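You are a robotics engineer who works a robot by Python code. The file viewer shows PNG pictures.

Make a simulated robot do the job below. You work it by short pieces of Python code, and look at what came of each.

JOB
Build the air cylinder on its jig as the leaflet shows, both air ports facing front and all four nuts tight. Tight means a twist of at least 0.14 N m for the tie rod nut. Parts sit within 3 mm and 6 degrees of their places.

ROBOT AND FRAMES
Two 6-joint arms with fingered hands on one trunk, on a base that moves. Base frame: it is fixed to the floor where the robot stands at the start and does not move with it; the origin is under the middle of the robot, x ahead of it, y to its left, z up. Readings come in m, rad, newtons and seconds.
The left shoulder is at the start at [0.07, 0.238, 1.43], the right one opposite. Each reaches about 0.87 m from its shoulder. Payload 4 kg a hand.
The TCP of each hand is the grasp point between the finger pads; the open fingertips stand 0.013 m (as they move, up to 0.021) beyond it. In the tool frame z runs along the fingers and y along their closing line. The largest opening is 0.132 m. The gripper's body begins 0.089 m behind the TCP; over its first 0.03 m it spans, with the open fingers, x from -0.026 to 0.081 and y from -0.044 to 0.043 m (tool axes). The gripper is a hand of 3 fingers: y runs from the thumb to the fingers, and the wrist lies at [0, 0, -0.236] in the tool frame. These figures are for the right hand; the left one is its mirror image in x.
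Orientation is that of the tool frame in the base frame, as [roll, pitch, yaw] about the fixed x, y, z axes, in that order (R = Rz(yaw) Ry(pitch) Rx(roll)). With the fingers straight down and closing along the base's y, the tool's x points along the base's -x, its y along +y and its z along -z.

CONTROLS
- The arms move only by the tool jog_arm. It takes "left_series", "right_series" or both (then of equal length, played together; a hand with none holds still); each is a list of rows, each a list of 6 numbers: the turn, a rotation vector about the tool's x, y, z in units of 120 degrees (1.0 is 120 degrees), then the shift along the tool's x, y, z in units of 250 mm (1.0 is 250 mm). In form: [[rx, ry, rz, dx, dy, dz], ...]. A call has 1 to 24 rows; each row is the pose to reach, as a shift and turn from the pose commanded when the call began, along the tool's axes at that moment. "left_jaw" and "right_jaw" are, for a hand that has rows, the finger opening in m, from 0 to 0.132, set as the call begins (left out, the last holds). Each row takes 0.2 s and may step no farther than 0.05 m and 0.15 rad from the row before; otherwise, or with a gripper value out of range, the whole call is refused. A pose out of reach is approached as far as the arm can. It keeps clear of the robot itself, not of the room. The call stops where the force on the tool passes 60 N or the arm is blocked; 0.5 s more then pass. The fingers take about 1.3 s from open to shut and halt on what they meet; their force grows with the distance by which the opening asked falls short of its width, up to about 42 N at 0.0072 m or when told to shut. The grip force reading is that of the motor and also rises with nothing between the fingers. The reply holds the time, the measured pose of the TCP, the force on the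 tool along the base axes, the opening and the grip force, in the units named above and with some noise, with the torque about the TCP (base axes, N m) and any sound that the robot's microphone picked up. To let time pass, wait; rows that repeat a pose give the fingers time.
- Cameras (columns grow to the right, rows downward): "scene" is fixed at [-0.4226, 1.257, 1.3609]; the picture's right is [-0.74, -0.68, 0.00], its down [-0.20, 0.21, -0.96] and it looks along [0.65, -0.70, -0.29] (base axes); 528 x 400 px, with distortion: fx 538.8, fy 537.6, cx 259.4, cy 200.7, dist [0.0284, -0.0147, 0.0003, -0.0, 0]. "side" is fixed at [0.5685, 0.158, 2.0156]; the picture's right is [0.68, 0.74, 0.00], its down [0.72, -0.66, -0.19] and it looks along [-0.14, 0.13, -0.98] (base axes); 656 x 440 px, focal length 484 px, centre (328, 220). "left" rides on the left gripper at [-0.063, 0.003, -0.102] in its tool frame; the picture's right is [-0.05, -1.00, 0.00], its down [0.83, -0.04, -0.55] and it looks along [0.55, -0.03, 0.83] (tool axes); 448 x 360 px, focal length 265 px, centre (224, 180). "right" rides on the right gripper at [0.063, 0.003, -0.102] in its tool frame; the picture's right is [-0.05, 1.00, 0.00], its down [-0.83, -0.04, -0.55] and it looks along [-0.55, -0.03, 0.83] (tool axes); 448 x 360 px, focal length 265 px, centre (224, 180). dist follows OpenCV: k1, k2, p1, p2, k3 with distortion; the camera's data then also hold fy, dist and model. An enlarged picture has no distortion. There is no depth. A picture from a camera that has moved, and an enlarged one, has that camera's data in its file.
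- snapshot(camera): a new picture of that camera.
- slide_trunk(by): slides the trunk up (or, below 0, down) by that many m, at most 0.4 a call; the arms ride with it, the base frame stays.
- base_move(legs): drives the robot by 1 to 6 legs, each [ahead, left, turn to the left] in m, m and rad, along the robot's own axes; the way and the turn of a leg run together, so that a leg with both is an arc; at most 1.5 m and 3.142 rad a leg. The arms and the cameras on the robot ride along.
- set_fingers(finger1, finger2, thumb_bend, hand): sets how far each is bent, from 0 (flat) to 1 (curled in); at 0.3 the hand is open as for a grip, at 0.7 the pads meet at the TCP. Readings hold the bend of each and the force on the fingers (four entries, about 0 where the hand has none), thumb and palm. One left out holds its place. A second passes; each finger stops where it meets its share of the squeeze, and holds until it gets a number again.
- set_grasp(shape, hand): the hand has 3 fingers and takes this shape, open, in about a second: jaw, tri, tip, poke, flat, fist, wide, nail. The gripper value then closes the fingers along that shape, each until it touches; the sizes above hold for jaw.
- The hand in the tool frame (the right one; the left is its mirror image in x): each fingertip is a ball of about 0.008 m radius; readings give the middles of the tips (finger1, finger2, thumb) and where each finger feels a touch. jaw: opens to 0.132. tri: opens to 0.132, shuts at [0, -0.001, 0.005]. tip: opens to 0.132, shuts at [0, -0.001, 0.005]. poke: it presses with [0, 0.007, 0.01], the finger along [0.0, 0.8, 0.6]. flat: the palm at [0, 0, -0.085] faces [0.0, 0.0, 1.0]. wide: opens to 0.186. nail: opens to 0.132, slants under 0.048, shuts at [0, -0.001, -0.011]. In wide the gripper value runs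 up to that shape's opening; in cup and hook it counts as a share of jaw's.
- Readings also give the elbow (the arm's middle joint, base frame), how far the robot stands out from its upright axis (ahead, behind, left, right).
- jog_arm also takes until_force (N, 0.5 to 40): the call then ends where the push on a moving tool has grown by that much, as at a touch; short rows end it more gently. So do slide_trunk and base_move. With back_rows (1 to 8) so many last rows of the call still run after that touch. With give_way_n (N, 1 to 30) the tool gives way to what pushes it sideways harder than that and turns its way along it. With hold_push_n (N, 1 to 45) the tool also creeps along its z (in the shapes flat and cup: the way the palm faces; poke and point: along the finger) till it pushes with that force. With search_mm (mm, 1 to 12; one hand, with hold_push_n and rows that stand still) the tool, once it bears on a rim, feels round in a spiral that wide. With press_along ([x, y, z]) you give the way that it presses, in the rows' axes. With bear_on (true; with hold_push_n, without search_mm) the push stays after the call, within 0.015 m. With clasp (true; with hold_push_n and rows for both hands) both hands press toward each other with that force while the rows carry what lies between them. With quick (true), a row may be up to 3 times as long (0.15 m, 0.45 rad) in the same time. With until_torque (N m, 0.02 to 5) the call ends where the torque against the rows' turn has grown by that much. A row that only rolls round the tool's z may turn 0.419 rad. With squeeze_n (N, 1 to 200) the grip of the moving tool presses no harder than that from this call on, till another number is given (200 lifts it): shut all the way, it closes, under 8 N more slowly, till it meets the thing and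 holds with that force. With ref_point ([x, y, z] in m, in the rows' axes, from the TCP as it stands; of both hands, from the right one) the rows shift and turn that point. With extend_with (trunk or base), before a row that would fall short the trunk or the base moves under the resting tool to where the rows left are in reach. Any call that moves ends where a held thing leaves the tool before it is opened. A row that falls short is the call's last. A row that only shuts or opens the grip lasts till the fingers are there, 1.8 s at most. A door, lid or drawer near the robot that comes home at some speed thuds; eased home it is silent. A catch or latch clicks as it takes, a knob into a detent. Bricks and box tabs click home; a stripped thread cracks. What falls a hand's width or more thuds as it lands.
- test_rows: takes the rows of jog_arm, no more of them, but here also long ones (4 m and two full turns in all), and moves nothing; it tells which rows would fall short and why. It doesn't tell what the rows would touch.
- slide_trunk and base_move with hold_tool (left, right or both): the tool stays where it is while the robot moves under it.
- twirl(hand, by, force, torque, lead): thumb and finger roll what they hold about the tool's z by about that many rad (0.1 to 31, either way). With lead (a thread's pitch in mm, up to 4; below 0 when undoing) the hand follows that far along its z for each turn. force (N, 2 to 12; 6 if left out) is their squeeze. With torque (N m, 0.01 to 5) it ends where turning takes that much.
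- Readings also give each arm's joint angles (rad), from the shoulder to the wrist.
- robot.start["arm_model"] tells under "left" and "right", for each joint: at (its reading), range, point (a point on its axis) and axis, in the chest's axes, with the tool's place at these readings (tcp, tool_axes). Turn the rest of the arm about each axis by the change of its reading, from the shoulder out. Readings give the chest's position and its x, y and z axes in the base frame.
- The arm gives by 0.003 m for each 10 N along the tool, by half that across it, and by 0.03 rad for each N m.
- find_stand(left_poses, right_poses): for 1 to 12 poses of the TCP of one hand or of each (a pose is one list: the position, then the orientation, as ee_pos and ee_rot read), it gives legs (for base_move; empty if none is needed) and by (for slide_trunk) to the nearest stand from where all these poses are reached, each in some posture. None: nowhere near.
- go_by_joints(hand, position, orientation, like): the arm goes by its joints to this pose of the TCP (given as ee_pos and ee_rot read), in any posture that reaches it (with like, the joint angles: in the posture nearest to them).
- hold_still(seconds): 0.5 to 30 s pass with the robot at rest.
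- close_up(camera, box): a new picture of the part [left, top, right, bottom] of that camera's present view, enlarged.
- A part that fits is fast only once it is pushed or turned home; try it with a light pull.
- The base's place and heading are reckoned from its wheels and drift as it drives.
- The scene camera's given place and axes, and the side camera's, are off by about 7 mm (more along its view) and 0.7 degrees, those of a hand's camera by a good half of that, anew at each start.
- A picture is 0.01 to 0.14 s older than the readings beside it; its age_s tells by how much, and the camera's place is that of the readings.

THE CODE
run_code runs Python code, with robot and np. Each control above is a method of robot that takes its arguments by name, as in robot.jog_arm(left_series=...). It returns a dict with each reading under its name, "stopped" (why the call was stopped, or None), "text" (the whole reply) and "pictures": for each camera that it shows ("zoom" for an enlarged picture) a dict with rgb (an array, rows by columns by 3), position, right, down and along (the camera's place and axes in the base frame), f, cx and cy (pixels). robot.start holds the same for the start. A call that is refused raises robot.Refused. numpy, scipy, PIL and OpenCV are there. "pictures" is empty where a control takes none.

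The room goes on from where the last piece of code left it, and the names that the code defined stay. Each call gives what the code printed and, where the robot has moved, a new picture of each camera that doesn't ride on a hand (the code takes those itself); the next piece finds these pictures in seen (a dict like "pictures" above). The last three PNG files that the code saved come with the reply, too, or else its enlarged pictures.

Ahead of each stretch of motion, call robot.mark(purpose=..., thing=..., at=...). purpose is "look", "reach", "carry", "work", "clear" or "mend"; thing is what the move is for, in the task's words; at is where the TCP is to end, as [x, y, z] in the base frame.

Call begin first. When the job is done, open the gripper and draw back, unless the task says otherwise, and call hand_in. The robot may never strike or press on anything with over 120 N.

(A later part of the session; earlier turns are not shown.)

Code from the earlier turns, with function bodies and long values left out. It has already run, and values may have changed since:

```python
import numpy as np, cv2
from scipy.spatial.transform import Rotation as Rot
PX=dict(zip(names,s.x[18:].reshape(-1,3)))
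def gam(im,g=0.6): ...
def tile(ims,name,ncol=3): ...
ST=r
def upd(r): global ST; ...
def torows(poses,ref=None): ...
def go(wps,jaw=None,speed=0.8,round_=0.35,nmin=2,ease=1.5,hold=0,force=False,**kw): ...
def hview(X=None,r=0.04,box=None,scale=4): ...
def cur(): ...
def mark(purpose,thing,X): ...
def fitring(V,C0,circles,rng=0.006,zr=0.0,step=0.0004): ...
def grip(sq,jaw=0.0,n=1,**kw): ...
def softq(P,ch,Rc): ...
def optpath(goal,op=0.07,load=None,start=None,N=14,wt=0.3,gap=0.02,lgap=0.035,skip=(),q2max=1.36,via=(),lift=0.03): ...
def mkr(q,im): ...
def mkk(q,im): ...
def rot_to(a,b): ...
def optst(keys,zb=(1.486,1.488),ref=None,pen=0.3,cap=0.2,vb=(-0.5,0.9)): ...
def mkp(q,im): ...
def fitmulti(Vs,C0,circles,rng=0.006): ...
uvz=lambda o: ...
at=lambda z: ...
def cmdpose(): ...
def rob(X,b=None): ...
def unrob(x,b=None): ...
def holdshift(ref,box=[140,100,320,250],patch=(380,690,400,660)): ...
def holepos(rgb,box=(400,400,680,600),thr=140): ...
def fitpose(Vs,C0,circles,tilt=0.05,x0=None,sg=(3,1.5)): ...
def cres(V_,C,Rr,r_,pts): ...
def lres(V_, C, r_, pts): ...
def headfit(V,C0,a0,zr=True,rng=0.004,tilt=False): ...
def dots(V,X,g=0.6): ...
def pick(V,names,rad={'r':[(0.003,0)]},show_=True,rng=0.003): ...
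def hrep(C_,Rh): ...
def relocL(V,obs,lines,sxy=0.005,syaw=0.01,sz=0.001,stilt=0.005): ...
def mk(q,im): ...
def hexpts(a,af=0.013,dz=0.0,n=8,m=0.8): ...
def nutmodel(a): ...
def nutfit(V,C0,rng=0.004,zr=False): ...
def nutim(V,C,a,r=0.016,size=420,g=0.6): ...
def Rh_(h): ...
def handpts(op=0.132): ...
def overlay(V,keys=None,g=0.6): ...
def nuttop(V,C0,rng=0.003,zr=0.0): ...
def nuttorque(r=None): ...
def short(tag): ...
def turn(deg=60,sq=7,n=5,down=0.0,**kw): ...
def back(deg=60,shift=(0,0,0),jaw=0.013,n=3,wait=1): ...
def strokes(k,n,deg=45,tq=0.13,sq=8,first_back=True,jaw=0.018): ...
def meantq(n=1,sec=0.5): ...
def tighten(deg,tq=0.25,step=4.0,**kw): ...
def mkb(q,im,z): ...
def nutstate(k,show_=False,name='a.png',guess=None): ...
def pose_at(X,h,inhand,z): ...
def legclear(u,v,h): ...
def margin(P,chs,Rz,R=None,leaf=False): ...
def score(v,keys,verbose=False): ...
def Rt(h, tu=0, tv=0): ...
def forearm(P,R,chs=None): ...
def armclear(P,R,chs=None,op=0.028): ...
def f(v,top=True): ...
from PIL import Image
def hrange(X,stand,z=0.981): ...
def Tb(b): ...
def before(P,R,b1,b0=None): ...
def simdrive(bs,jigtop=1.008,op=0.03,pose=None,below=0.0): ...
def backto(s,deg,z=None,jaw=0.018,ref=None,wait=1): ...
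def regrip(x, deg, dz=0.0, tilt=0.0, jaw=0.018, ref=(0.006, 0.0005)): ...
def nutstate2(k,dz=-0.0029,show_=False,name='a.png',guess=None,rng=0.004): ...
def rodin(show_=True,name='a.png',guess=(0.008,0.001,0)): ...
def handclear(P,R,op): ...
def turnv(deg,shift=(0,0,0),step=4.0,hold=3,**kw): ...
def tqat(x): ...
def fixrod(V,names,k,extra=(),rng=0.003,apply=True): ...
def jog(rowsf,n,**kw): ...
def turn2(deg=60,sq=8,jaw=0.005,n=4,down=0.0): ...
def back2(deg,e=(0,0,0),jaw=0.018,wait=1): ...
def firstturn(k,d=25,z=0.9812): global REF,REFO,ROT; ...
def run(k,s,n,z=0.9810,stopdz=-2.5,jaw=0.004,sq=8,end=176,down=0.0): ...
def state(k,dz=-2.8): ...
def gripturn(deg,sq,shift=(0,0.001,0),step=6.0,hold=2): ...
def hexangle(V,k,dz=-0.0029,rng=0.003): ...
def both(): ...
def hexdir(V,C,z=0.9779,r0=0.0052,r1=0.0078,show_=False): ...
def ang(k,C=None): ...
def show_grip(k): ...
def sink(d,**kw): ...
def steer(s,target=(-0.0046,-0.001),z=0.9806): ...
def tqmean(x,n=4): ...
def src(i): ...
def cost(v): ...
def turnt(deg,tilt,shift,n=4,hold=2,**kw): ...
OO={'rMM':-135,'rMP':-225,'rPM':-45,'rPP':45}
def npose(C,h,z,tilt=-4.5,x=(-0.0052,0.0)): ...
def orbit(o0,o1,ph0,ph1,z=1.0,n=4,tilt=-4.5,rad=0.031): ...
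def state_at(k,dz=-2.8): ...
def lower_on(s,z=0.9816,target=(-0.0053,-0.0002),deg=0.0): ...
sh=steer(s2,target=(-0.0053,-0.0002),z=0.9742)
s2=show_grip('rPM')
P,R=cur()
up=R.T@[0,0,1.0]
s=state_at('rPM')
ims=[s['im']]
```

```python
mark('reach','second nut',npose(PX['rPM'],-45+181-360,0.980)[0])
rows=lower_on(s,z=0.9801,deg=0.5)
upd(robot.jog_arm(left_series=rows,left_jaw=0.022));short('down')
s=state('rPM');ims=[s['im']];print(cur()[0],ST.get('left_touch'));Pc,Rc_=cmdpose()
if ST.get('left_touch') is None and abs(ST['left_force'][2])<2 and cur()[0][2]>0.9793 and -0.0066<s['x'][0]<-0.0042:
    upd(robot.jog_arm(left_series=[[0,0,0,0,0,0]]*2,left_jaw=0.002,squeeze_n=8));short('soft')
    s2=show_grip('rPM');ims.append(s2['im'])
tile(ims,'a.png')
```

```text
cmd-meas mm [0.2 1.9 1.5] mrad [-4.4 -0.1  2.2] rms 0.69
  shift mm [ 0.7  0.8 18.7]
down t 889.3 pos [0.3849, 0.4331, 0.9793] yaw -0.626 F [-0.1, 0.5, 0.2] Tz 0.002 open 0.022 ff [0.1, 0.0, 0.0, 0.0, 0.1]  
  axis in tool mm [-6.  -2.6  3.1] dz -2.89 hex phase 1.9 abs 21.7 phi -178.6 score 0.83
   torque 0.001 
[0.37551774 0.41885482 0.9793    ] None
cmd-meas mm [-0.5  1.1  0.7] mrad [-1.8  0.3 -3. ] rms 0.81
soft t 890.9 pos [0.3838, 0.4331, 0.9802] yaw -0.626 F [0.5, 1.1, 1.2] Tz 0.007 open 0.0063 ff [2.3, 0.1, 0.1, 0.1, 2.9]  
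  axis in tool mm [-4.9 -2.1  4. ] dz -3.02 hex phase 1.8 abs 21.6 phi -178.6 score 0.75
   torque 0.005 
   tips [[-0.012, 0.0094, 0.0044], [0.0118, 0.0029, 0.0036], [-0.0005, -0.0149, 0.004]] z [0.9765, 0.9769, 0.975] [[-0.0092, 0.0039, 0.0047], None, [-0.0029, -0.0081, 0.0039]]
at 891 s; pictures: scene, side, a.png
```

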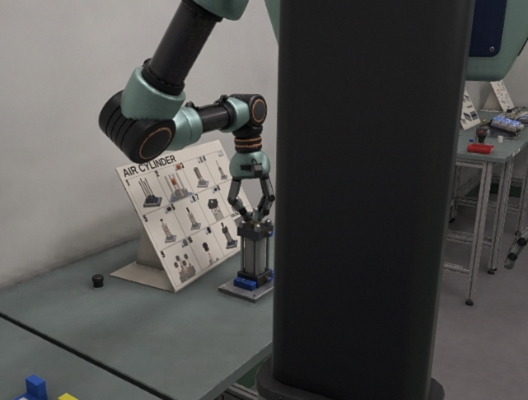

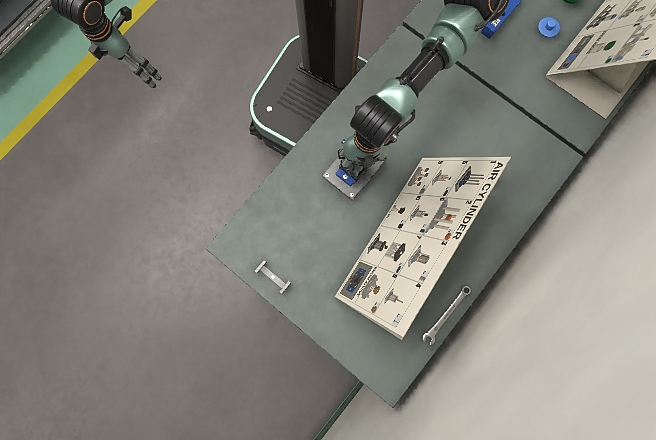

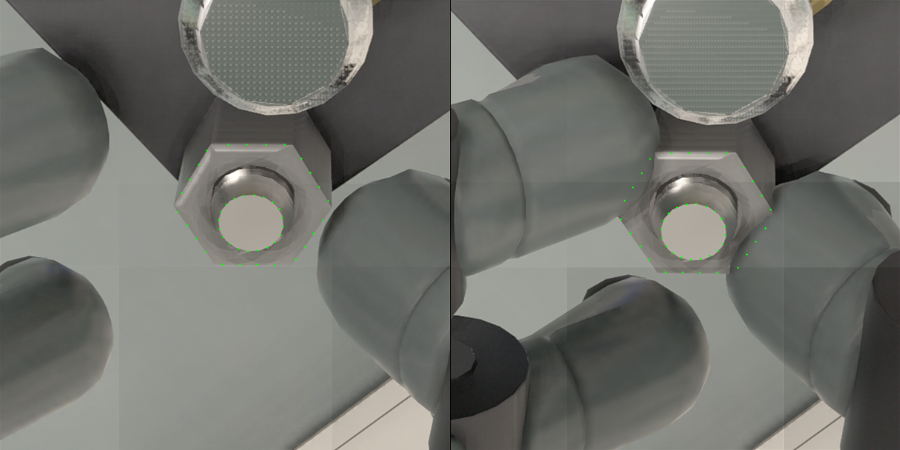

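```python
mark('work','second nut: tighten it again',np.r_[PX['rPM'][:2],0.979])
sh=steer(s2,target=(-0.0052,-0.0002),z=0.9772);print(sh)
turnv(6,shift=sh,step=1.5,hold=2,squeeze_n=22)
s2=show_grip('rPM');tile([s2['im']],'a.png');print(ST.get('left_mean force'))
```

```text
cmd-meas mm [0.6 1.2 0. ] mrad [-2.   0.5 -2.9] rms 0.83
   nut from cmd [-4.8 -0.7] cmd z 0.9802
[ 0.00043026 -0.00072363  0.00300669]
 turnv t 892.6 pos [0.3821, 0.429, 0.977] yaw -0.733 F [-5.6, -5.7, 0.2] Tz 0.066 open 0.0 ff [6.3, 0.0, 0.0, 0.0, 0.0]  
  axis in tool mm [-8.7  0.4  1. ] dz -3.11 hex phase -20.7 abs 52.9 phi 175.3 score 0.32
   torque 0.041 
   tips [[-0.012, 0.0025, 0.004], [0.0116, -0.0126, -0.0024], [0.0, 0.0083, -0.006]] z [0.9732, 0.9783, 0.9837] [[-0.0107, 0.0006, 0.0016], None, None]
[0.45, -7.41, 1.15]
at 893 s; pictures: scene, side, a.png
```

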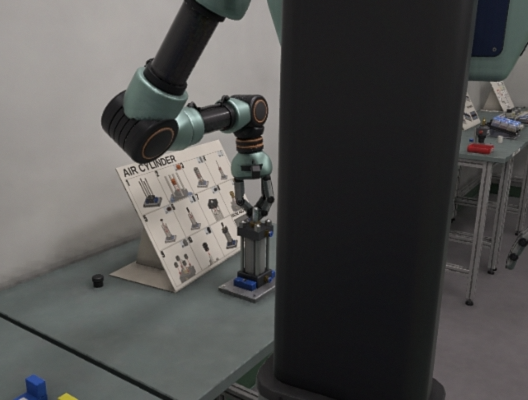

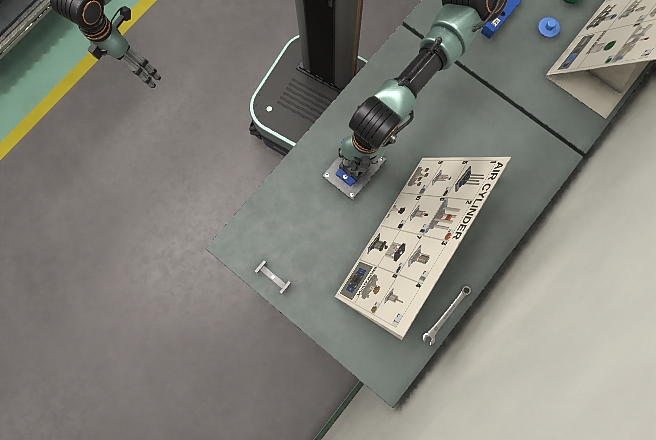

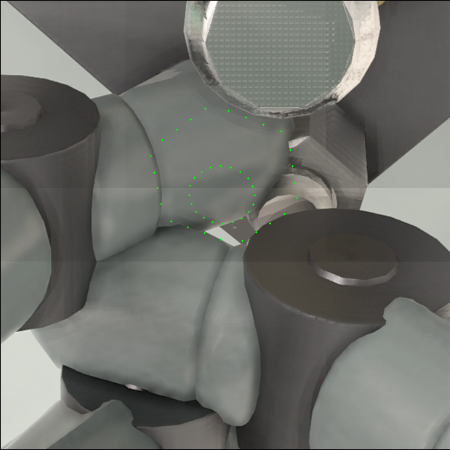

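```python
P,R=cur();mark('mend','second nut',P+[0,0,0.02])
up=R.T@[0,0,1.0]
upd(robot.jog_arm(left_series=[[0,0,0,*map(float,(up*d+[0.0,e,0])/0.25)] for d,e in ((0.001,0.003),(0.006,0.004),(0.014,0.003),(0.021,0.001))],squeeze_n=3));short('lift')
r=go([npose(PX['rPM'],-45+182-360,0.997)],jaw=0.03,speed=0.4,hold=1,squeeze_n=8)
s=state_at('rPM');ims=[s['im']]
for k in ('rPM','rPP','rMM'):
    try: ims.append(ang(k)[1])
    except Exception as e: print(k,e)
tile(ims,'a.png')
```

```text
lift t 894.0 pos [0.3797, 0.4309, 0.9905] yaw -0.73 F [3.2, -1.6, 7.0] Tz -0.015 open 0.0 ff [9.4, 0.0, 0.0, 0.0, 0.1]  stopped in row 4 (left hand): the held thing left the tool; the commanded pose is now the measured one
t 896.0 stop None pos [0.3862, 0.4389, 0.9945] rot [3.067, -0.007, -0.626] F [0.8, 0.1, -0.5] T [-0.01, -0.01, -0.02] open 0.0295 grip 0.1
   ff [0.1, 0.0, 0.0, 0.0, 0.1, 0.0] tips [[-0.0112, 0.0228, 0.0045], [0.0112, 0.0228, 0.005], [-0.0003, -0.0241, 0.0038]] q [-0.208, 0.654, 0.0, 1.927, 0.682, -1.587, -0.705] chest [-0.0766, 0.6852, 1.486]
   >> left joints allow a turn about the tool's z of: [2.269, -3.665]
  axis in tool mm [-4.4  2.7 18.7] dz -2.86 hex phase 16.6 abs 36.3 phi -178.6 score 0.77
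rPM dir 35.2 ring 0.88
rPP dir 45.3 ring 0.66
rMM dir 8.8 ring 1.0
at 896 s; pictures: scene, side, a.png
```

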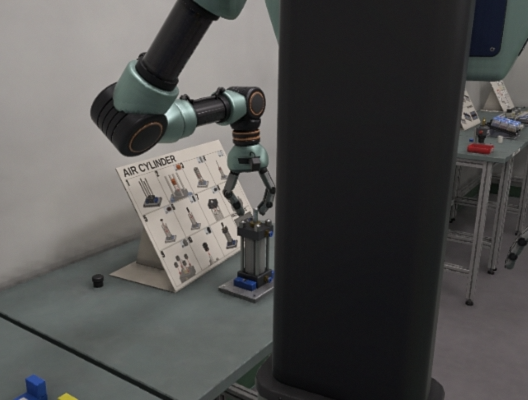

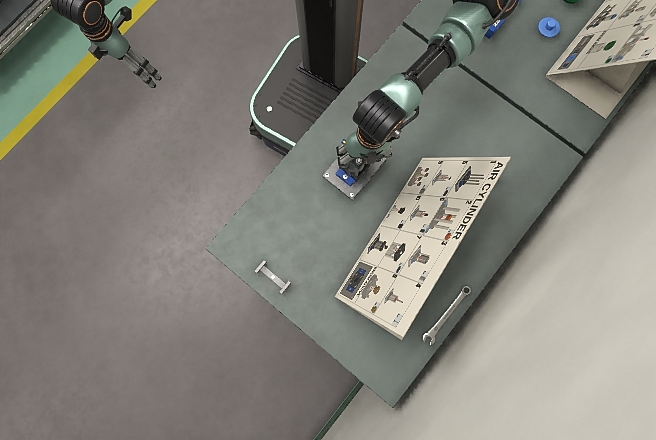

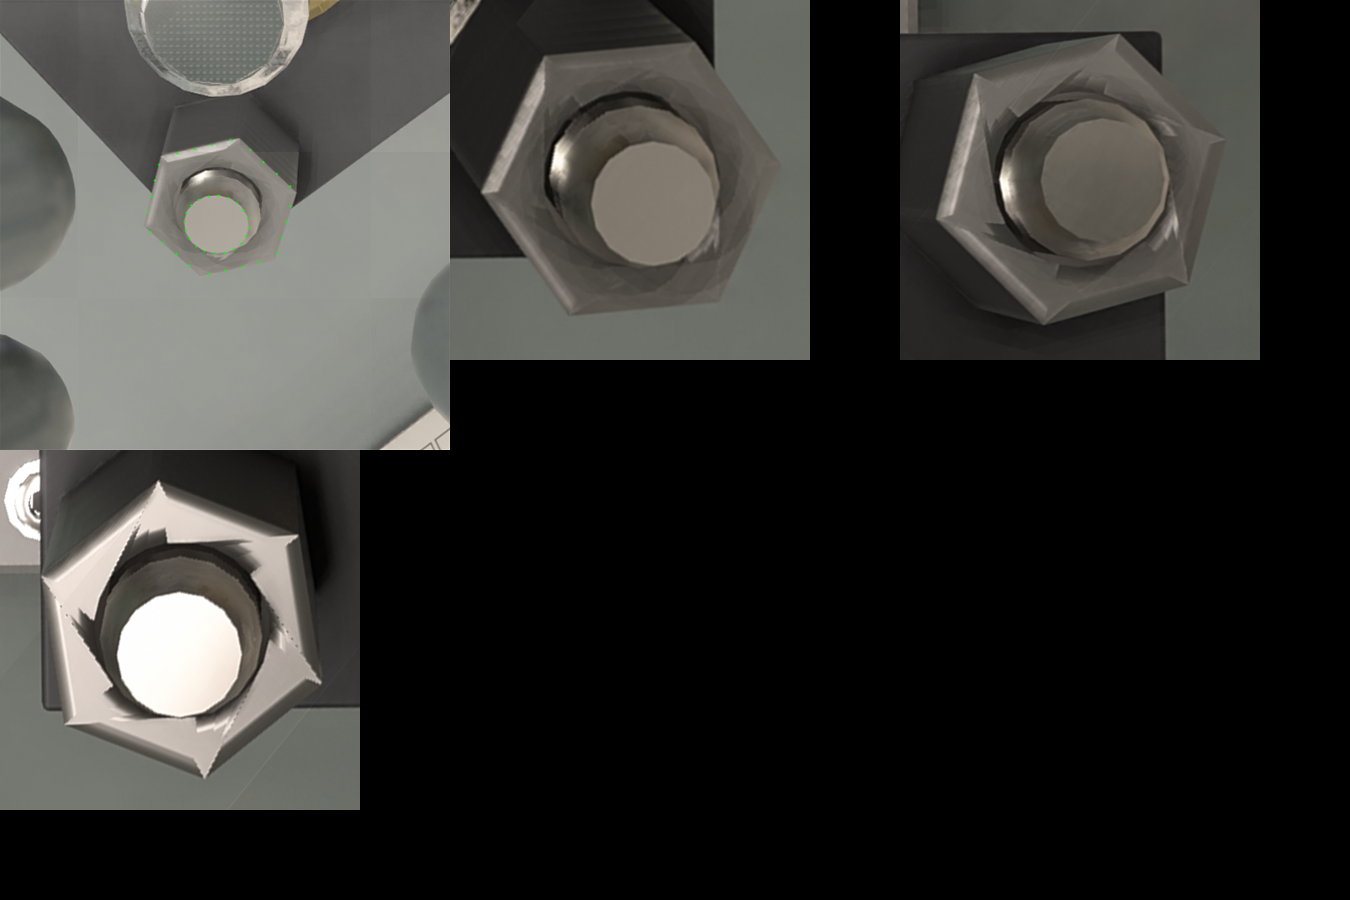

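```python
def come_down(k,C,ph,z,tilt=-5.0,x=(-0.0053,-0.0002),jaw=0.022,pre=(),n=5,**kw):
    Pc,Rc_=cmdpose();Pt,Rt_=npose(C,OO[k]+ph-360,z,tilt,x)
    rv=Rot.from_matrix(Rc_.T@Rt_).as_rotvec();poses=[]
    for t in (0.25,0.55,0.8,0.95,1.0):
        u=min(1,t/0.8);poses.append((np.r_[Pc[:2]+(Pt[:2]-Pc[:2])*u,Pc[2]+(Pt[2]-Pc[2])*t],Rc_@Rot.from_rotvec(rv*u).as_matrix()))
    upd(robot.jog_arm(left_series=torows(poses,(Pc,Rc_)),left_jaw=jaw,**kw));short('down')
def softclose(k,zmin):
    s=state(k);ims=[s['im']];print(cur()[0],ST.get('left_touch'));s2=None
    if ST.get('left_touch') is None and abs(ST['left_force'][2])<2 and cur()[0][2]>zmin and -0.0066<s['x'][0]<-0.0042:
        upd(robot.jog_arm(left_series=[[0,0,0,0,0,0]]*2,left_jaw=0.002,squeeze_n=8));short('soft')
        s2=show_grip(k);ims.append(s2['im'])
    tile(ims,'a.png');return s,s2
mark('reach','second nut',npose(PX['rPM'],-45+196-360,0.981)[0])
come_down('rPM',s['C'],196.3,0.9814,jaw=0.024)
s,s2=softclose('rPM',0.9805)
```

```text
cmd-meas mm [-0.5 -0.1 -0.7] mrad [3.5 2.1 2.9] rms 0.81
down t 897.1 pos [0.386, 0.436, 0.9823] yaw -0.37 F [0.1, 0.4, -0.1] Tz -0.008 open 0.0235 ff [0.0, 0.0, 0.0, 0.0, 0.1]  
  axis in tool mm [-5.1  0.1  6.4] dz -2.85 hex phase 0.9 abs 35.3 phi -163.9 score 0.76
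   torque -0.008 
[0.37658313 0.42176772 0.9823    ] None
soft t 898.6 pos [0.3861, 0.4356, 0.982] yaw -0.37 F [-0.3, -0.3, 0.0] Tz 0.018 open 0.0054 ff [3.6, 0.0, 0.0, 0.0, 3.1]  
  axis in tool mm [-5.4 -0.2  6. ] dz -2.99 hex phase 0.2 abs 34.7 phi -163.9 score 0.75
   torque 0.018 
   tips [[-0.0122, 0.0106, 0.006], [0.012, 0.0048, 0.0038], [-0.0006, -0.0127, 0.0036]] z [0.977, 0.9786, 0.9773] [[-0.0088, 0.0058, 0.0056], None, [-0.0022, -0.0063, 0.0051]]
at 899 s; pictures: scene, side, a.png
```

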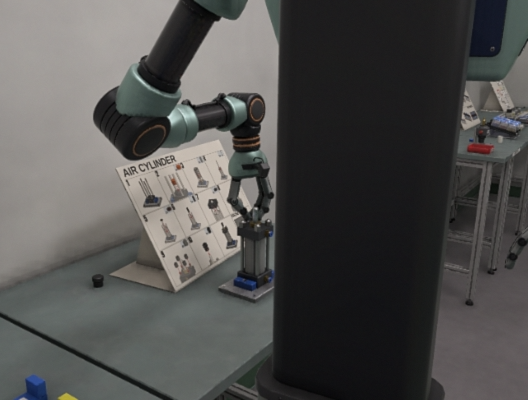

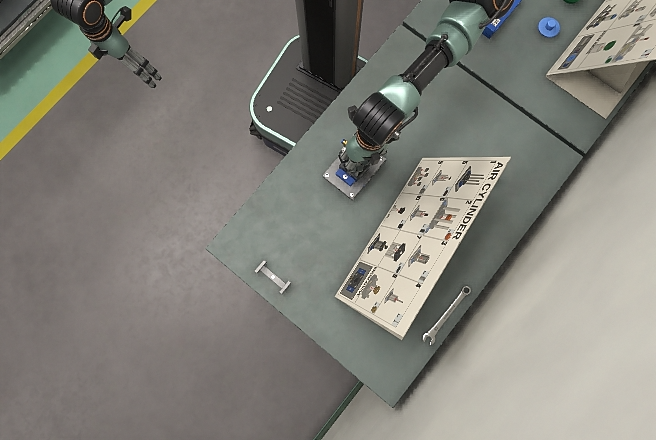

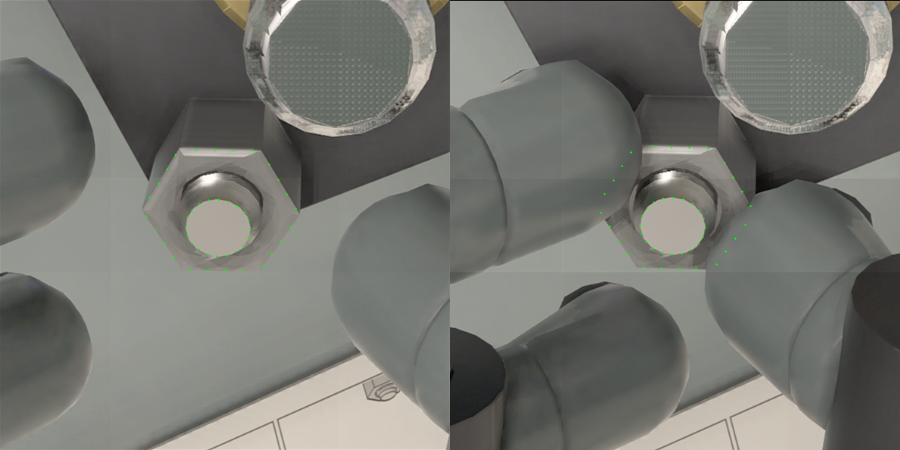

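```python
mark('work','second nut: tighten it again',np.r_[PX['rPM'][:2],0.979])
def tstep(k,s,deg,sq,z,target=(-0.0053,-0.0001),tilt=0.0,n=4):
    sh=steer(s,target=target,z=z);sh[:2]=np.where(np.abs(sh[:2])>0.0005,sh[:2]*0.7,sh[:2]*0.4)
    turnt(deg,tilt,sh,n=n,squeeze_n=sq)
    s2=show_grip(k);print('   meanF',ST.get('left_mean force'));return s2
s2=tstep('rPM',s2,5,15,0.9794);ims=[s2['im']]
if ST['left_finger forces'][4]>8 and cur()[0][2]>0.9801:
    s2=tstep('rPM',s2,6,23,0.9781);ims.append(s2['im'])
tile(ims,'a.png')
```

```text
cmd-meas mm [-0.6  0.9 -0.1] mrad [-1.  -4.8 -0.8] rms 0.63
   nut from cmd [-4.5  0.4] cmd z 0.9819
 turnt t 900.3 pos [0.3863, 0.4369, 0.9808] yaw -0.455 F [1.4, 1.2, 3.4] Tz 0.059 open 0.0043 ff [9.5, 0.1, 0.1, 0.0, 12.2]  
  axis in tool mm [-5.   0.5  4.9] dz -3.01 hex phase 5.6 abs 35.2 phi -168.8 score 0.73
   torque 0.058 
   tips [[-0.0119, 0.0111, 0.0037], [0.0121, -0.0006, 0.0011], [-0.0009, -0.0114, 0.0034]] z [0.9781, 0.9796, 0.9764] [[-0.0088, 0.0054, 0.0049], None, [-0.0015, -0.0053, 0.0036]]
   meanF [1.39, 1.62, 3.95]
cmd-meas mm [-0.5 -1.3 -1.3] mrad [-0.9 -1.7 -4. ] rms 0.91
   nut from cmd [-5.1 -0.7] cmd z 0.9795
 turnt t 901.6 pos [0.386, 0.4357, 0.9803] yaw -0.56 F [0.2, 1.8, 5.3] Tz 0.089 open 0.004 ff [15.8, 0.0, 0.1, 0.0, 20.6]  
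  axis in tool mm [-4.8  1.4  4.4] dz -3.03 hex phase 8.6 abs 32.1 phi -174.8 score 0.71
   torque 0.089 
   tips [[-0.012, 0.0115, 0.0054], [0.0119, -0.0025, 0.0002], [0.0006, -0.0096, 0.0026]] z [0.9759, 0.9799, 0.9769] [[-0.0098, 0.0067, 0.005], None, [-0.0012, -0.0051, 0.0031]]
   meanF [-0.33, 1.53, 4.91]
at 902 s; pictures: scene, side, a.png
```

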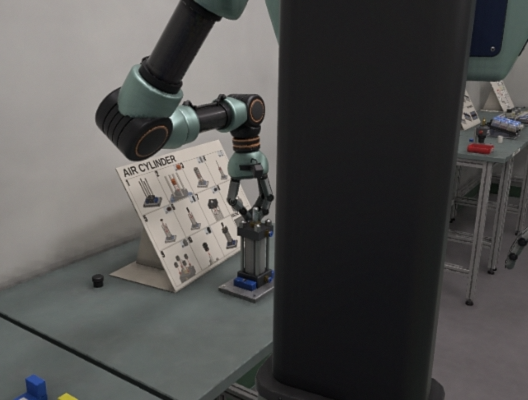

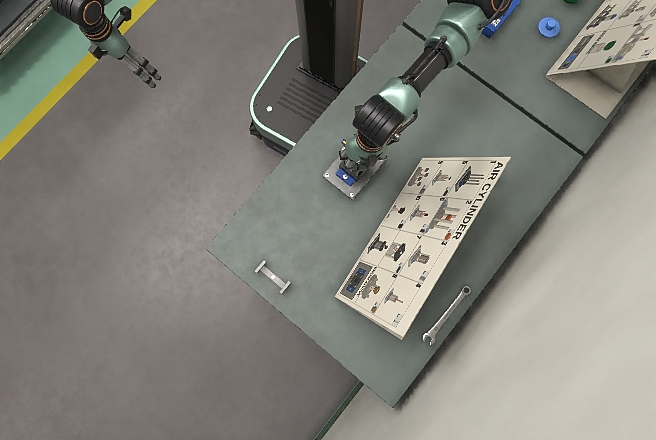

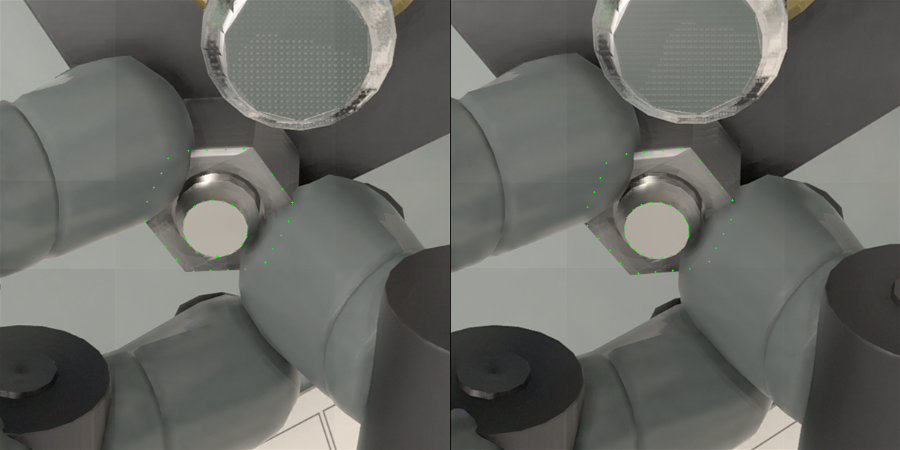

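```python
s2=tstep('rPM',s2,5.5,25,0.977,target=(-0.0057,-0.0001));tile([s2['im']],'a.png')
```

```text
cmd-meas mm [-0.3 -0.6 -2.7] mrad [-5.4  1.2 -4.6] rms 0.82
   nut from cmd [-4.8  1. ] cmd z 0.9776
 turnt t 903.3 pos [0.3795, 0.4274, 0.9786] yaw -0.658 F [-5.3, -5.8, 1.4] Tz 0.057 open 0.0 ff [10.8, 0.0, 0.1, 0.0, 0.6]  stopped in row 6 (left hand): the held thing left the tool; the commanded pose is now the measured one
  axis in tool mm [-8.3 -1.7  2.4] dz -2.52 hex phase -16.3 abs 1.6 phi 179.6 score 0.25
   torque 0.034 
   tips [[-0.0126, -0.0008, 0.004], [0.0124, -0.0095, -0.0001], [0.0006, 0.0097, -0.0041]] z [0.9745, 0.9778, 0.9836] [[-0.0095, -0.0003, 0.0021], None, [-0.0015, -0.0077, -0.0035]]
   meanF [-2.88, -6.56, -0.82]
at 903 s; pictures: scene, side, a.png
```

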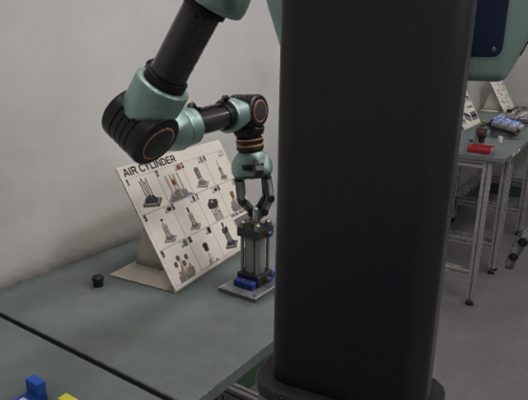

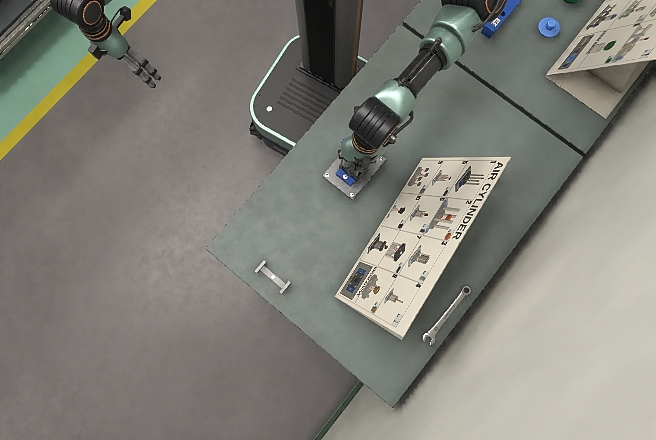

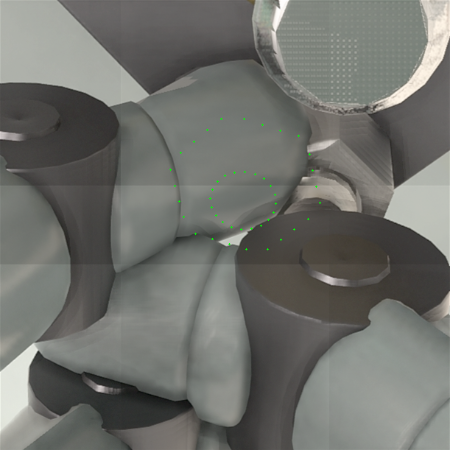

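```python
C0=PX['rPM'].copy()
V=hview(C0,0.018,scale=6)
ims=[]
P,R=cur();print(R.T@(C0-P))
im=gam(V['rgb'],0.8);Image.fromarray(im).resize((900,900),Image.BICUBIC).save('a.png')
a,im2=hexdir(V,C0);Image.fromarray(im2).resize((720,720),Image.BICUBIC).save('b.png');print(a)
```

```text
[-0.005723   -0.00855293 -0.00334714]
33.91841
at 903 s; pictures: a.png, b.png
```

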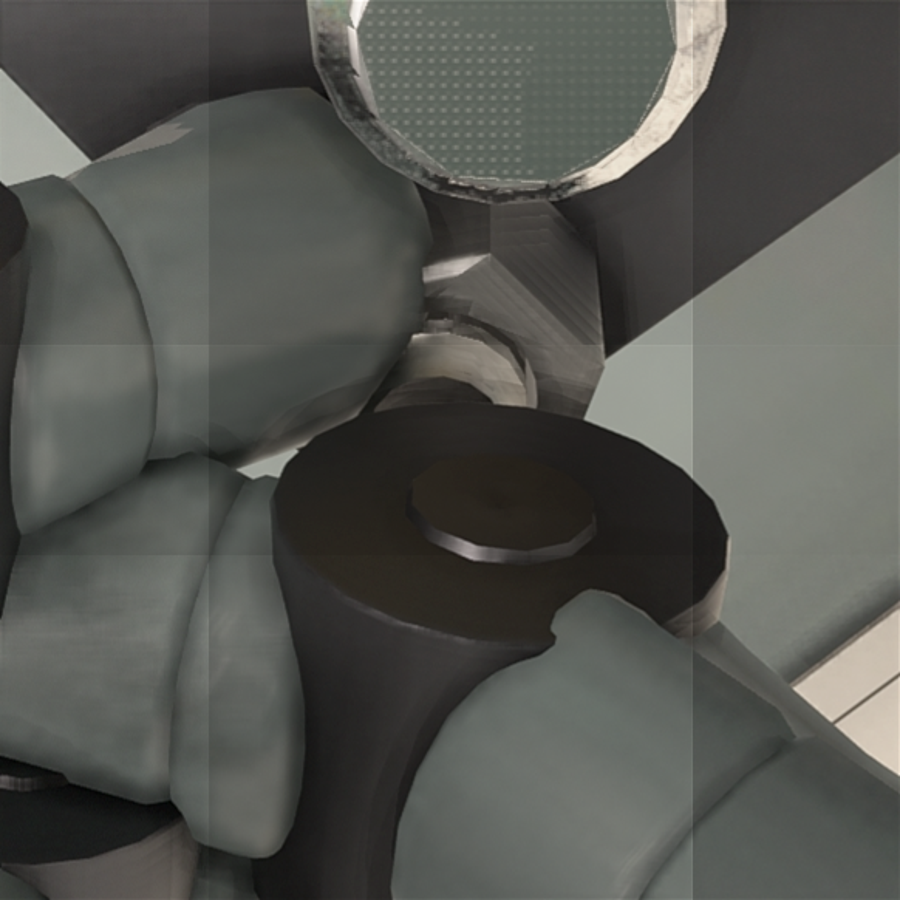

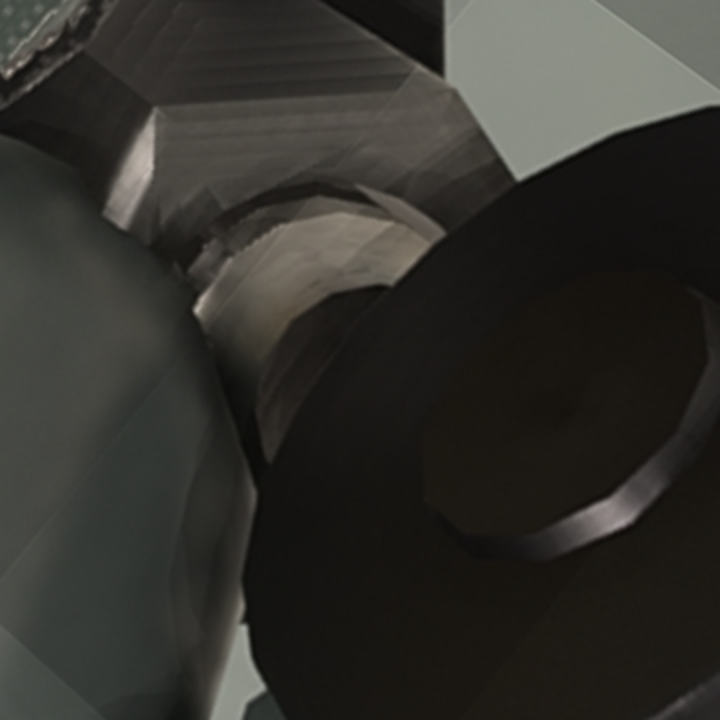

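```python
P,R=cur();mark('mend','second nut',P+[0,0,0.016])
upd(robot.set_fingers(hand='left',finger1=0.62,finger2=0.6));short('release');print(ST['left_bend'],ST['left_fingertips'],ST.get('left_touch'))
P,R=cur();up=R.T@[0,0,1.0]
upd(robot.jog_arm(left_series=[[0,0,0,*map(float,(up*d+[0.0,e,0])/0.25)] for d,e in ((0.005,0),(0.012,-0.002),(0.017,-0.006))]));short('lift')
print(ST['left_bend'],ST['left_fingertips'],ST.get('left_touch'))
r=go([npose(PX['rPM'],-45+194-360,0.996,tilt=-5)],jaw=0.03,speed=0.4,hold=1,squeeze_n=8)
s=state_at('rPM');ims=[s['im']]
for k in ('rPM','rPP','rMM'):
    try: ims.append(ang(k)[1])
    except Exception as e: print(k,e)
tile(ims,'a.png')
V=hview(box=[40,0,420,300],scale=4)
xr=fixrod(V,['rMM','rPM','rPP'],'rPM',apply=False);print(cur()[0])
```

```text
release t 904.6 pos [0.3832, 0.4295, 0.9782] yaw -0.656 F [0.4, -0.4, 2.3] Tz -0.0 open 0.0033 ff [0.0, 0.1, 0.0, 0.1, 3.0]  
[0.62, 0.61, 0.94] [[-0.0123, 0.0205, 0.0059], [0.0125, 0.0216, 0.0056], [0.0, 0.0107, -0.0053]] [None, None, [-0.0053, -0.0028, -0.0019]]
lift t 906.3 pos [0.3853, 0.4344, 0.9933] yaw -0.656 F [-0.1, 0.2, -1.1] Tz 0.001 open 0.0035 ff [0.0, 0.0, 0.0, 0.0, 0.0]  
[0.62, 0.6, 0.94] [[-0.0123, 0.0205, 0.0059], [0.0119, 0.0235, 0.006], [0.0005, 0.0102, -0.0044]] None
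t 908.0 stop None pos [0.3882, 0.4378, 0.9953] rot [3.052, 0.0, -0.412] F [0.0, 0.8, 0.1] T [-0.01, -0.01, -0.01] open 0.0291 grip 0.1
   ff [0.1, 0.1, 0.0, 0.0, 0.0, 0.0] tips [[-0.0121, 0.0232, 0.0047], [0.012, 0.0228, 0.005], [-0.0006, -0.024, 0.004]] q [-0.222, 0.67, 0.0, 1.937, 0.693, -1.557, -0.485] chest [-0.076, 0.685, 1.4847]
   >> left joints allow a turn about the tool's z of: [2.443, -3.491]
  axis in tool mm [-6.2  0.5 19.4] dz -2.86 hex phase -0.5 abs 31.6 phi -166.3 score 0.78
rPM dir 31.1 ring 0.91
rPP dir 45.6 ring 0.67
rMM dir 9.2 ring 1.0
reloc [-0.0011, -0.0004, -0.0002, -0.0002, -0.0002, -0.0071] sd [0.0001, 0.0001, 0.0004, 0.0039, 0.0039, 0.0033] res [[0.1, -0.1], [-0.0, 0.3], [-0.1, -0.1]]
rod top in tool [-6.3  1.  14.1] rod axis in tool [ 0.0002  0.0895 -0.996 ]
[0.37876154 0.42359379 0.9953    ]
at 908 s; pictures: scene, side, a.png, c.png
```

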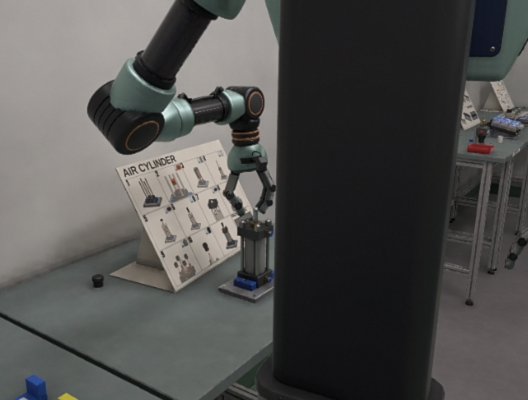

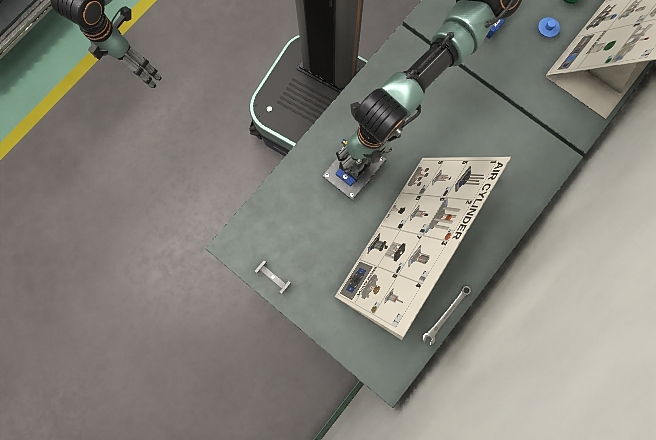

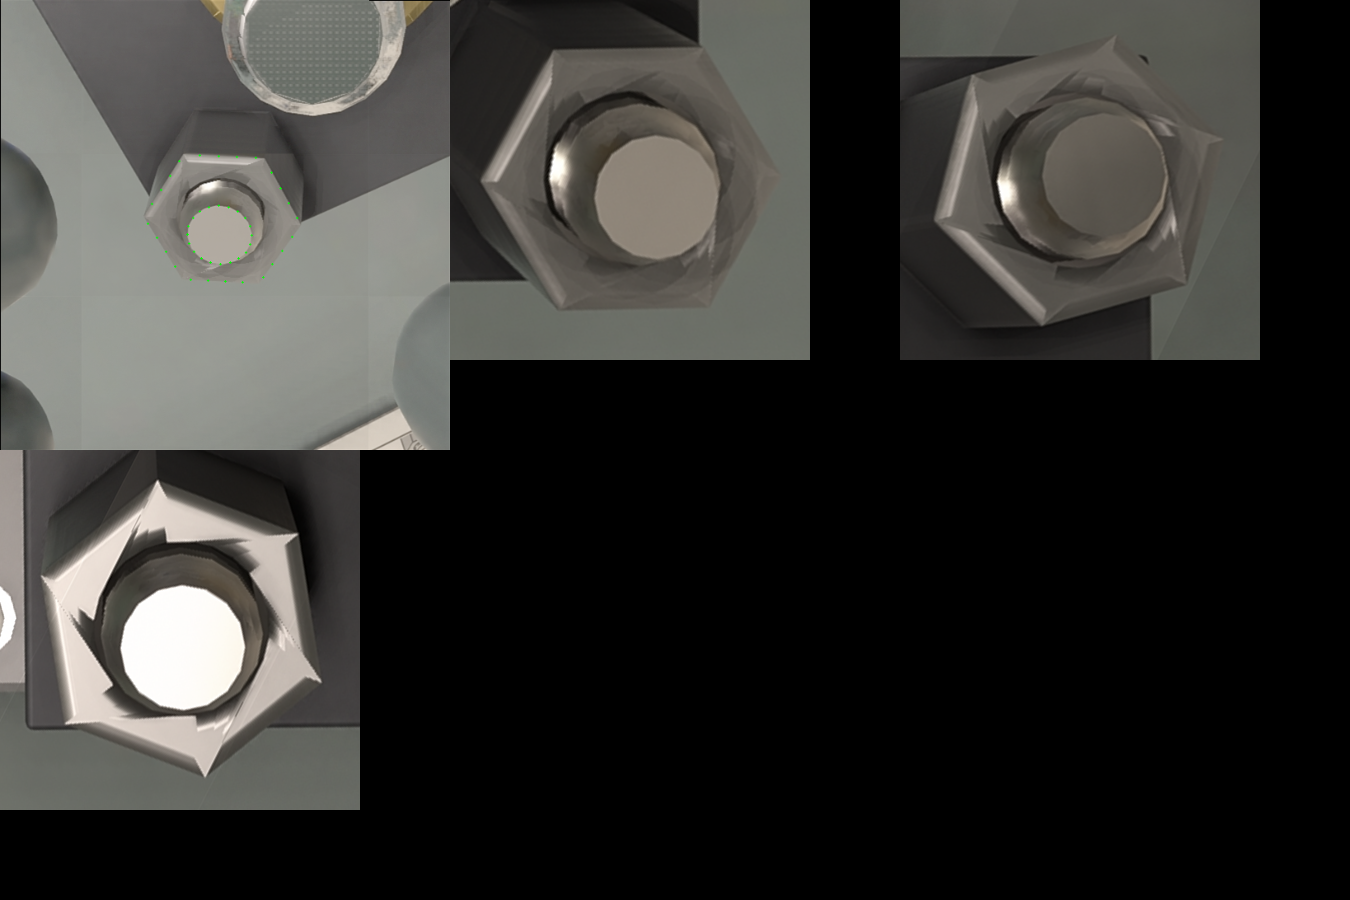

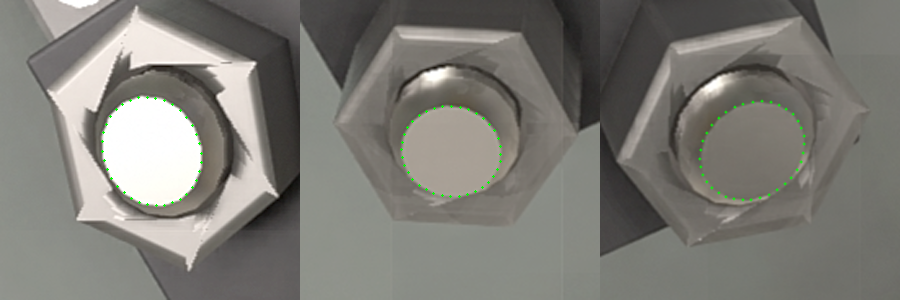

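```python
mark('reach','second nut',npose(PX['rPM'],-45+193-360,0.981)[0])
come_down('rPM',s['C'],192.5,0.9806,jaw=0.022,squeeze_n=40)
s=state('rPM');ims=[s['im']];print(cur()[0],ST.get('left_touch'),ST['left_bend'])
def fset(k,f1,th):
    upd(robot.set_fingers(hand='left',finger1=f1,thumb_bend=th));short('fingers');print('   bend',ST['left_bend'],'motor',ST['left_grasp_force'])
    return show_grip(k)
if ST.get('left_touch') is None and abs(ST['left_force'][2])<2 and cur()[0][2]>0.9801 and -0.0066<s['x'][0]<-0.0042:
    s2=fset('rPM',0.705,0.705);ims.append(s2['im'])
tile(ims,'a.png')
```

```text
cmd-meas mm [-0.9 -0.   0.7] mrad [-0.4 -1.8 -1.7] rms 0.8
down t 909.3 pos [0.3866, 0.4359, 0.9805] yaw -0.439 F [0.2, -0.1, 0.4] Tz -0.02 open 0.0215 ff [0.0, 0.0, 0.0, 0.0, 0.0]  
  axis in tool mm [-6.9  0.1  4.6] dz -2.86 hex phase 0.7 abs 31.2 phi -167.9 score 0.79
   torque -0.02 
[0.37718428 0.42167487 0.9805    ] None [0.63, 0.64, 0.64]
at 909 s; pictures: scene, side, a.png
```

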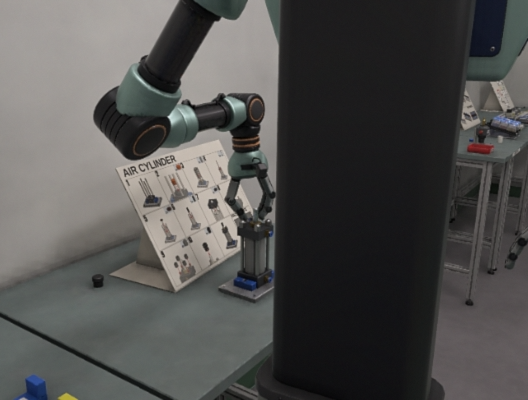

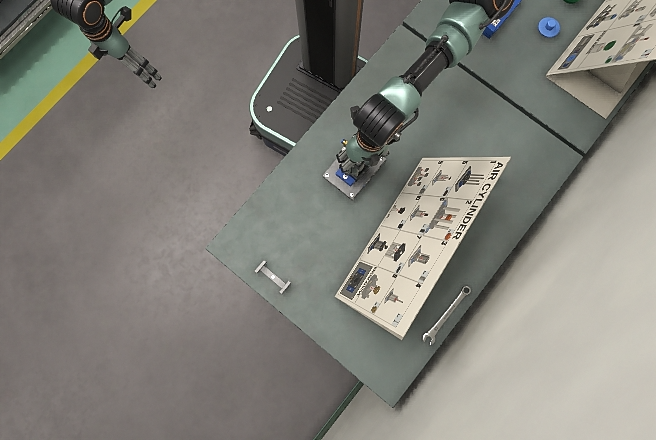

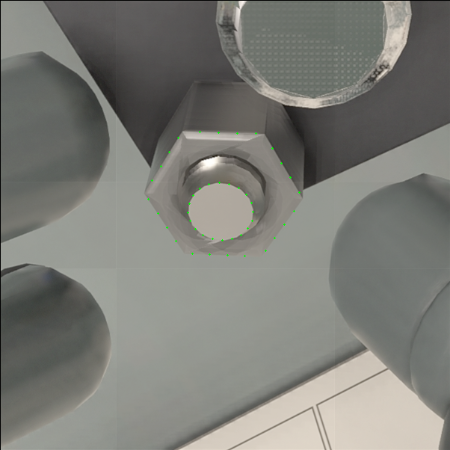

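```python
s2=fset('rPM',0.705,0.705);tile([s2['im']],'a.png');cmdpose()
```

```text
fingers t 910.6 pos [0.3861, 0.4355, 0.9803] yaw -0.439 F [-1.3, -0.8, 0.1] Tz 0.013 open 0.006 ff [5.0, 0.0, 0.0, 0.0, 3.7]  
   bend [0.7, 0.64, 0.7] motor 4.4
  axis in tool mm [-6.6 -0.4  4.3] dz -3.04 hex phase 0.7 abs 31.2 phi -167.9 score 0.65
   torque 0.012 
   tips [[-0.0111, 0.0084, 0.0054], [0.0116, 0.0186, 0.0055], [0.0005, -0.0095, 0.0044]] z [0.9757, 0.9764, 0.9751] [[-0.0102, 0.0053, 0.0046], None, [-0.0023, -0.0048, 0.0046]]
cmd-meas mm [0.2 0.6 0.4] mrad [ 0.  -3.8  0.5] rms 0.83
at 911 s; pictures: scene, side, a.png
```

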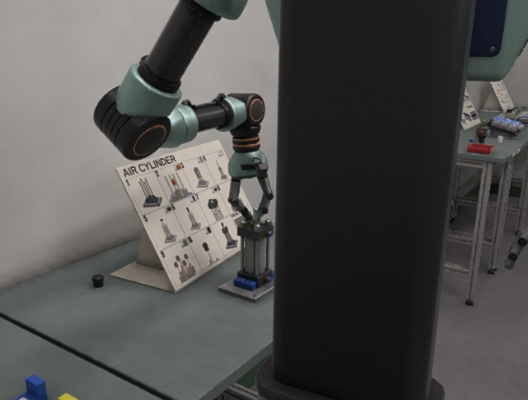

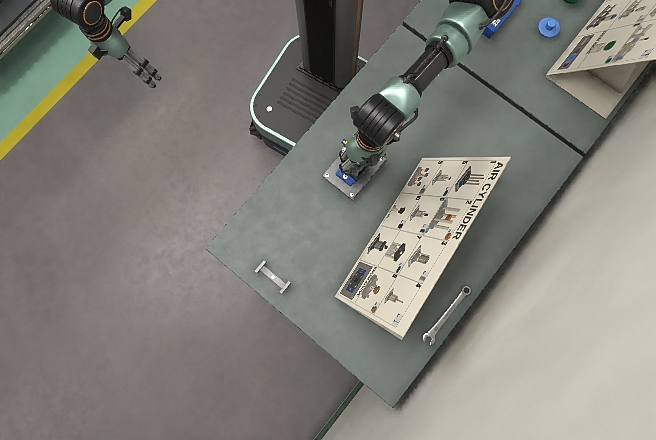

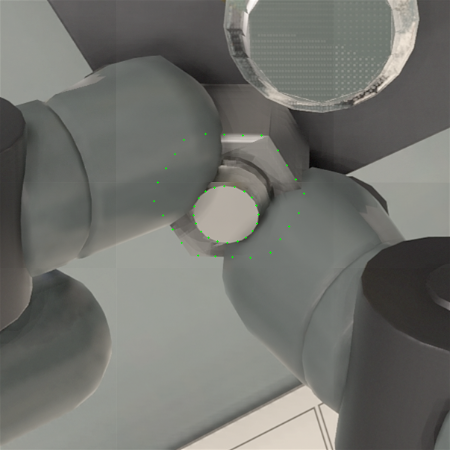

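```python
mark('work','second nut: tighten it again',np.r_[PX['rPM'][:2],0.979])
sh=steer(s2,target=(-0.006,-0.0002),z=0.9798);print(sh)
turnt(4,0,sh,n=2,hold=0);print(ST['left_bend'])
s2=fset('rPM',0.745,0.745);tile([s2['im']],'a.png')
```

```text
cmd-meas mm [0.2 0.6 0.4] mrad [ 0.  -3.8  0.5] rms 0.83
   nut from cmd [-6.6  0.2] cmd z 0.9807
[-0.00056709  0.00036816  0.00088611]
 turnt t 911.5 pos [0.3863, 0.4342, 0.9808] yaw -0.507 F [-0.1, -0.6, 0.9] Tz -0.003 open 0.0051 ff [5.2, 0.0, 0.0, 0.0, 4.6]  
[0.71, 0.64, 0.7]
fingers t 912.4 pos [0.3864, 0.4341, 0.9804] yaw -0.508 F [0.7, -0.7, 1.7] Tz 0.009 open 0.0042 ff [15.3, 0.1, 0.0, 0.0, 15.0]  
   bend [0.71, 0.64, 0.69] motor 15.6
  axis in tool mm [-6.3 -0.8  4.4] dz -3.02 hex phase 7.4 abs 33.9 phi -171.8 score 0.42
   torque 0.009 
   tips [[-0.0123, 0.0084, 0.0032], [0.0116, 0.0186, 0.0055], [-0.0003, -0.0087, 0.0032]] z [0.9781, 0.9765, 0.9764] [[-0.0069, 0.005, 0.0104], None, [-0.0019, -0.0063, 0.0027]]
at 912 s; pictures: scene, side, a.png
```

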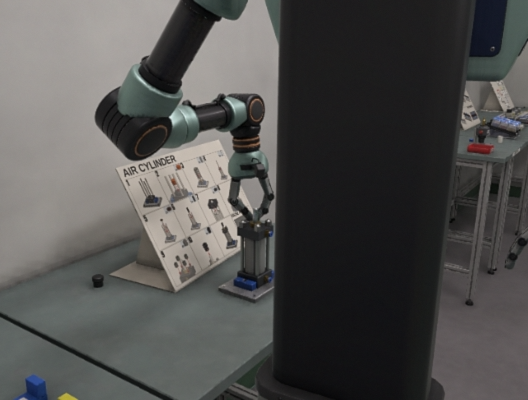

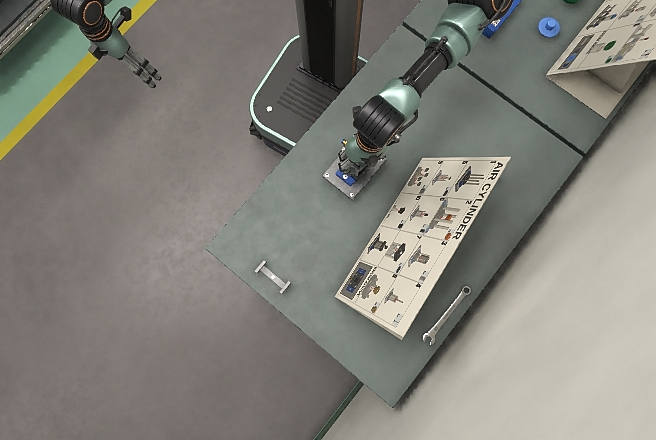

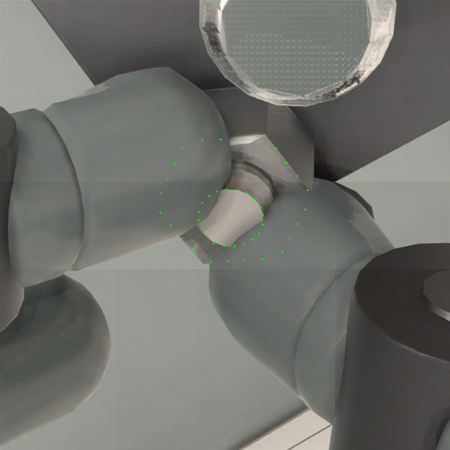

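```python
mark('mend','second nut',npose(PX['rPM'],-45+192-360,0.9822)[0])
Pc,Rc_=cmdpose();Pt,Rt_=npose(s2['C'],-45+192-360,0.9822,-5,(-0.0056,-0.0002))
rv=Rot.from_matrix(Rc_.T@Rt_).as_rotvec()
poses=[(Pc+[0,0,0.001],Rc_)]+[(Pc+(Pt-Pc)*t,Rc_@Rot.from_rotvec(rv*t).as_matrix()) for t in (0.6,1,1)]
upd(robot.jog_arm(left_series=torows(poses,(Pc,Rc_)),left_jaw=0.028));short('open')
s=state('rPM');a1,im1=ang('rPM',s['C']);tile([s['im'],im1],'a.png');print(cur()[0],ST.get('left_touch'))
```

```text
cmd-meas mm [-1.   1.3 -0.5] mrad [-0.7 -8.1  0.5] rms 0.74
open t 913.7 pos [0.3858, 0.4347, 0.9814] yaw -0.449 F [-0.3, 0.3, 0.6] Tz 0.001 open 0.0287 ff [0.0, 0.0, 0.0, 0.1, 0.0]  
  axis in tool mm [-7.4 -1.1  5.4] dz -2.91 hex phase 4.9 abs 34.8 phi -168.4 score 0.74
   torque 0.001 
rPM dir 34.4 ring 0.88
[0.37639862 0.42046543 0.9814    ] None
at 914 s; pictures: scene, side, a.png
```

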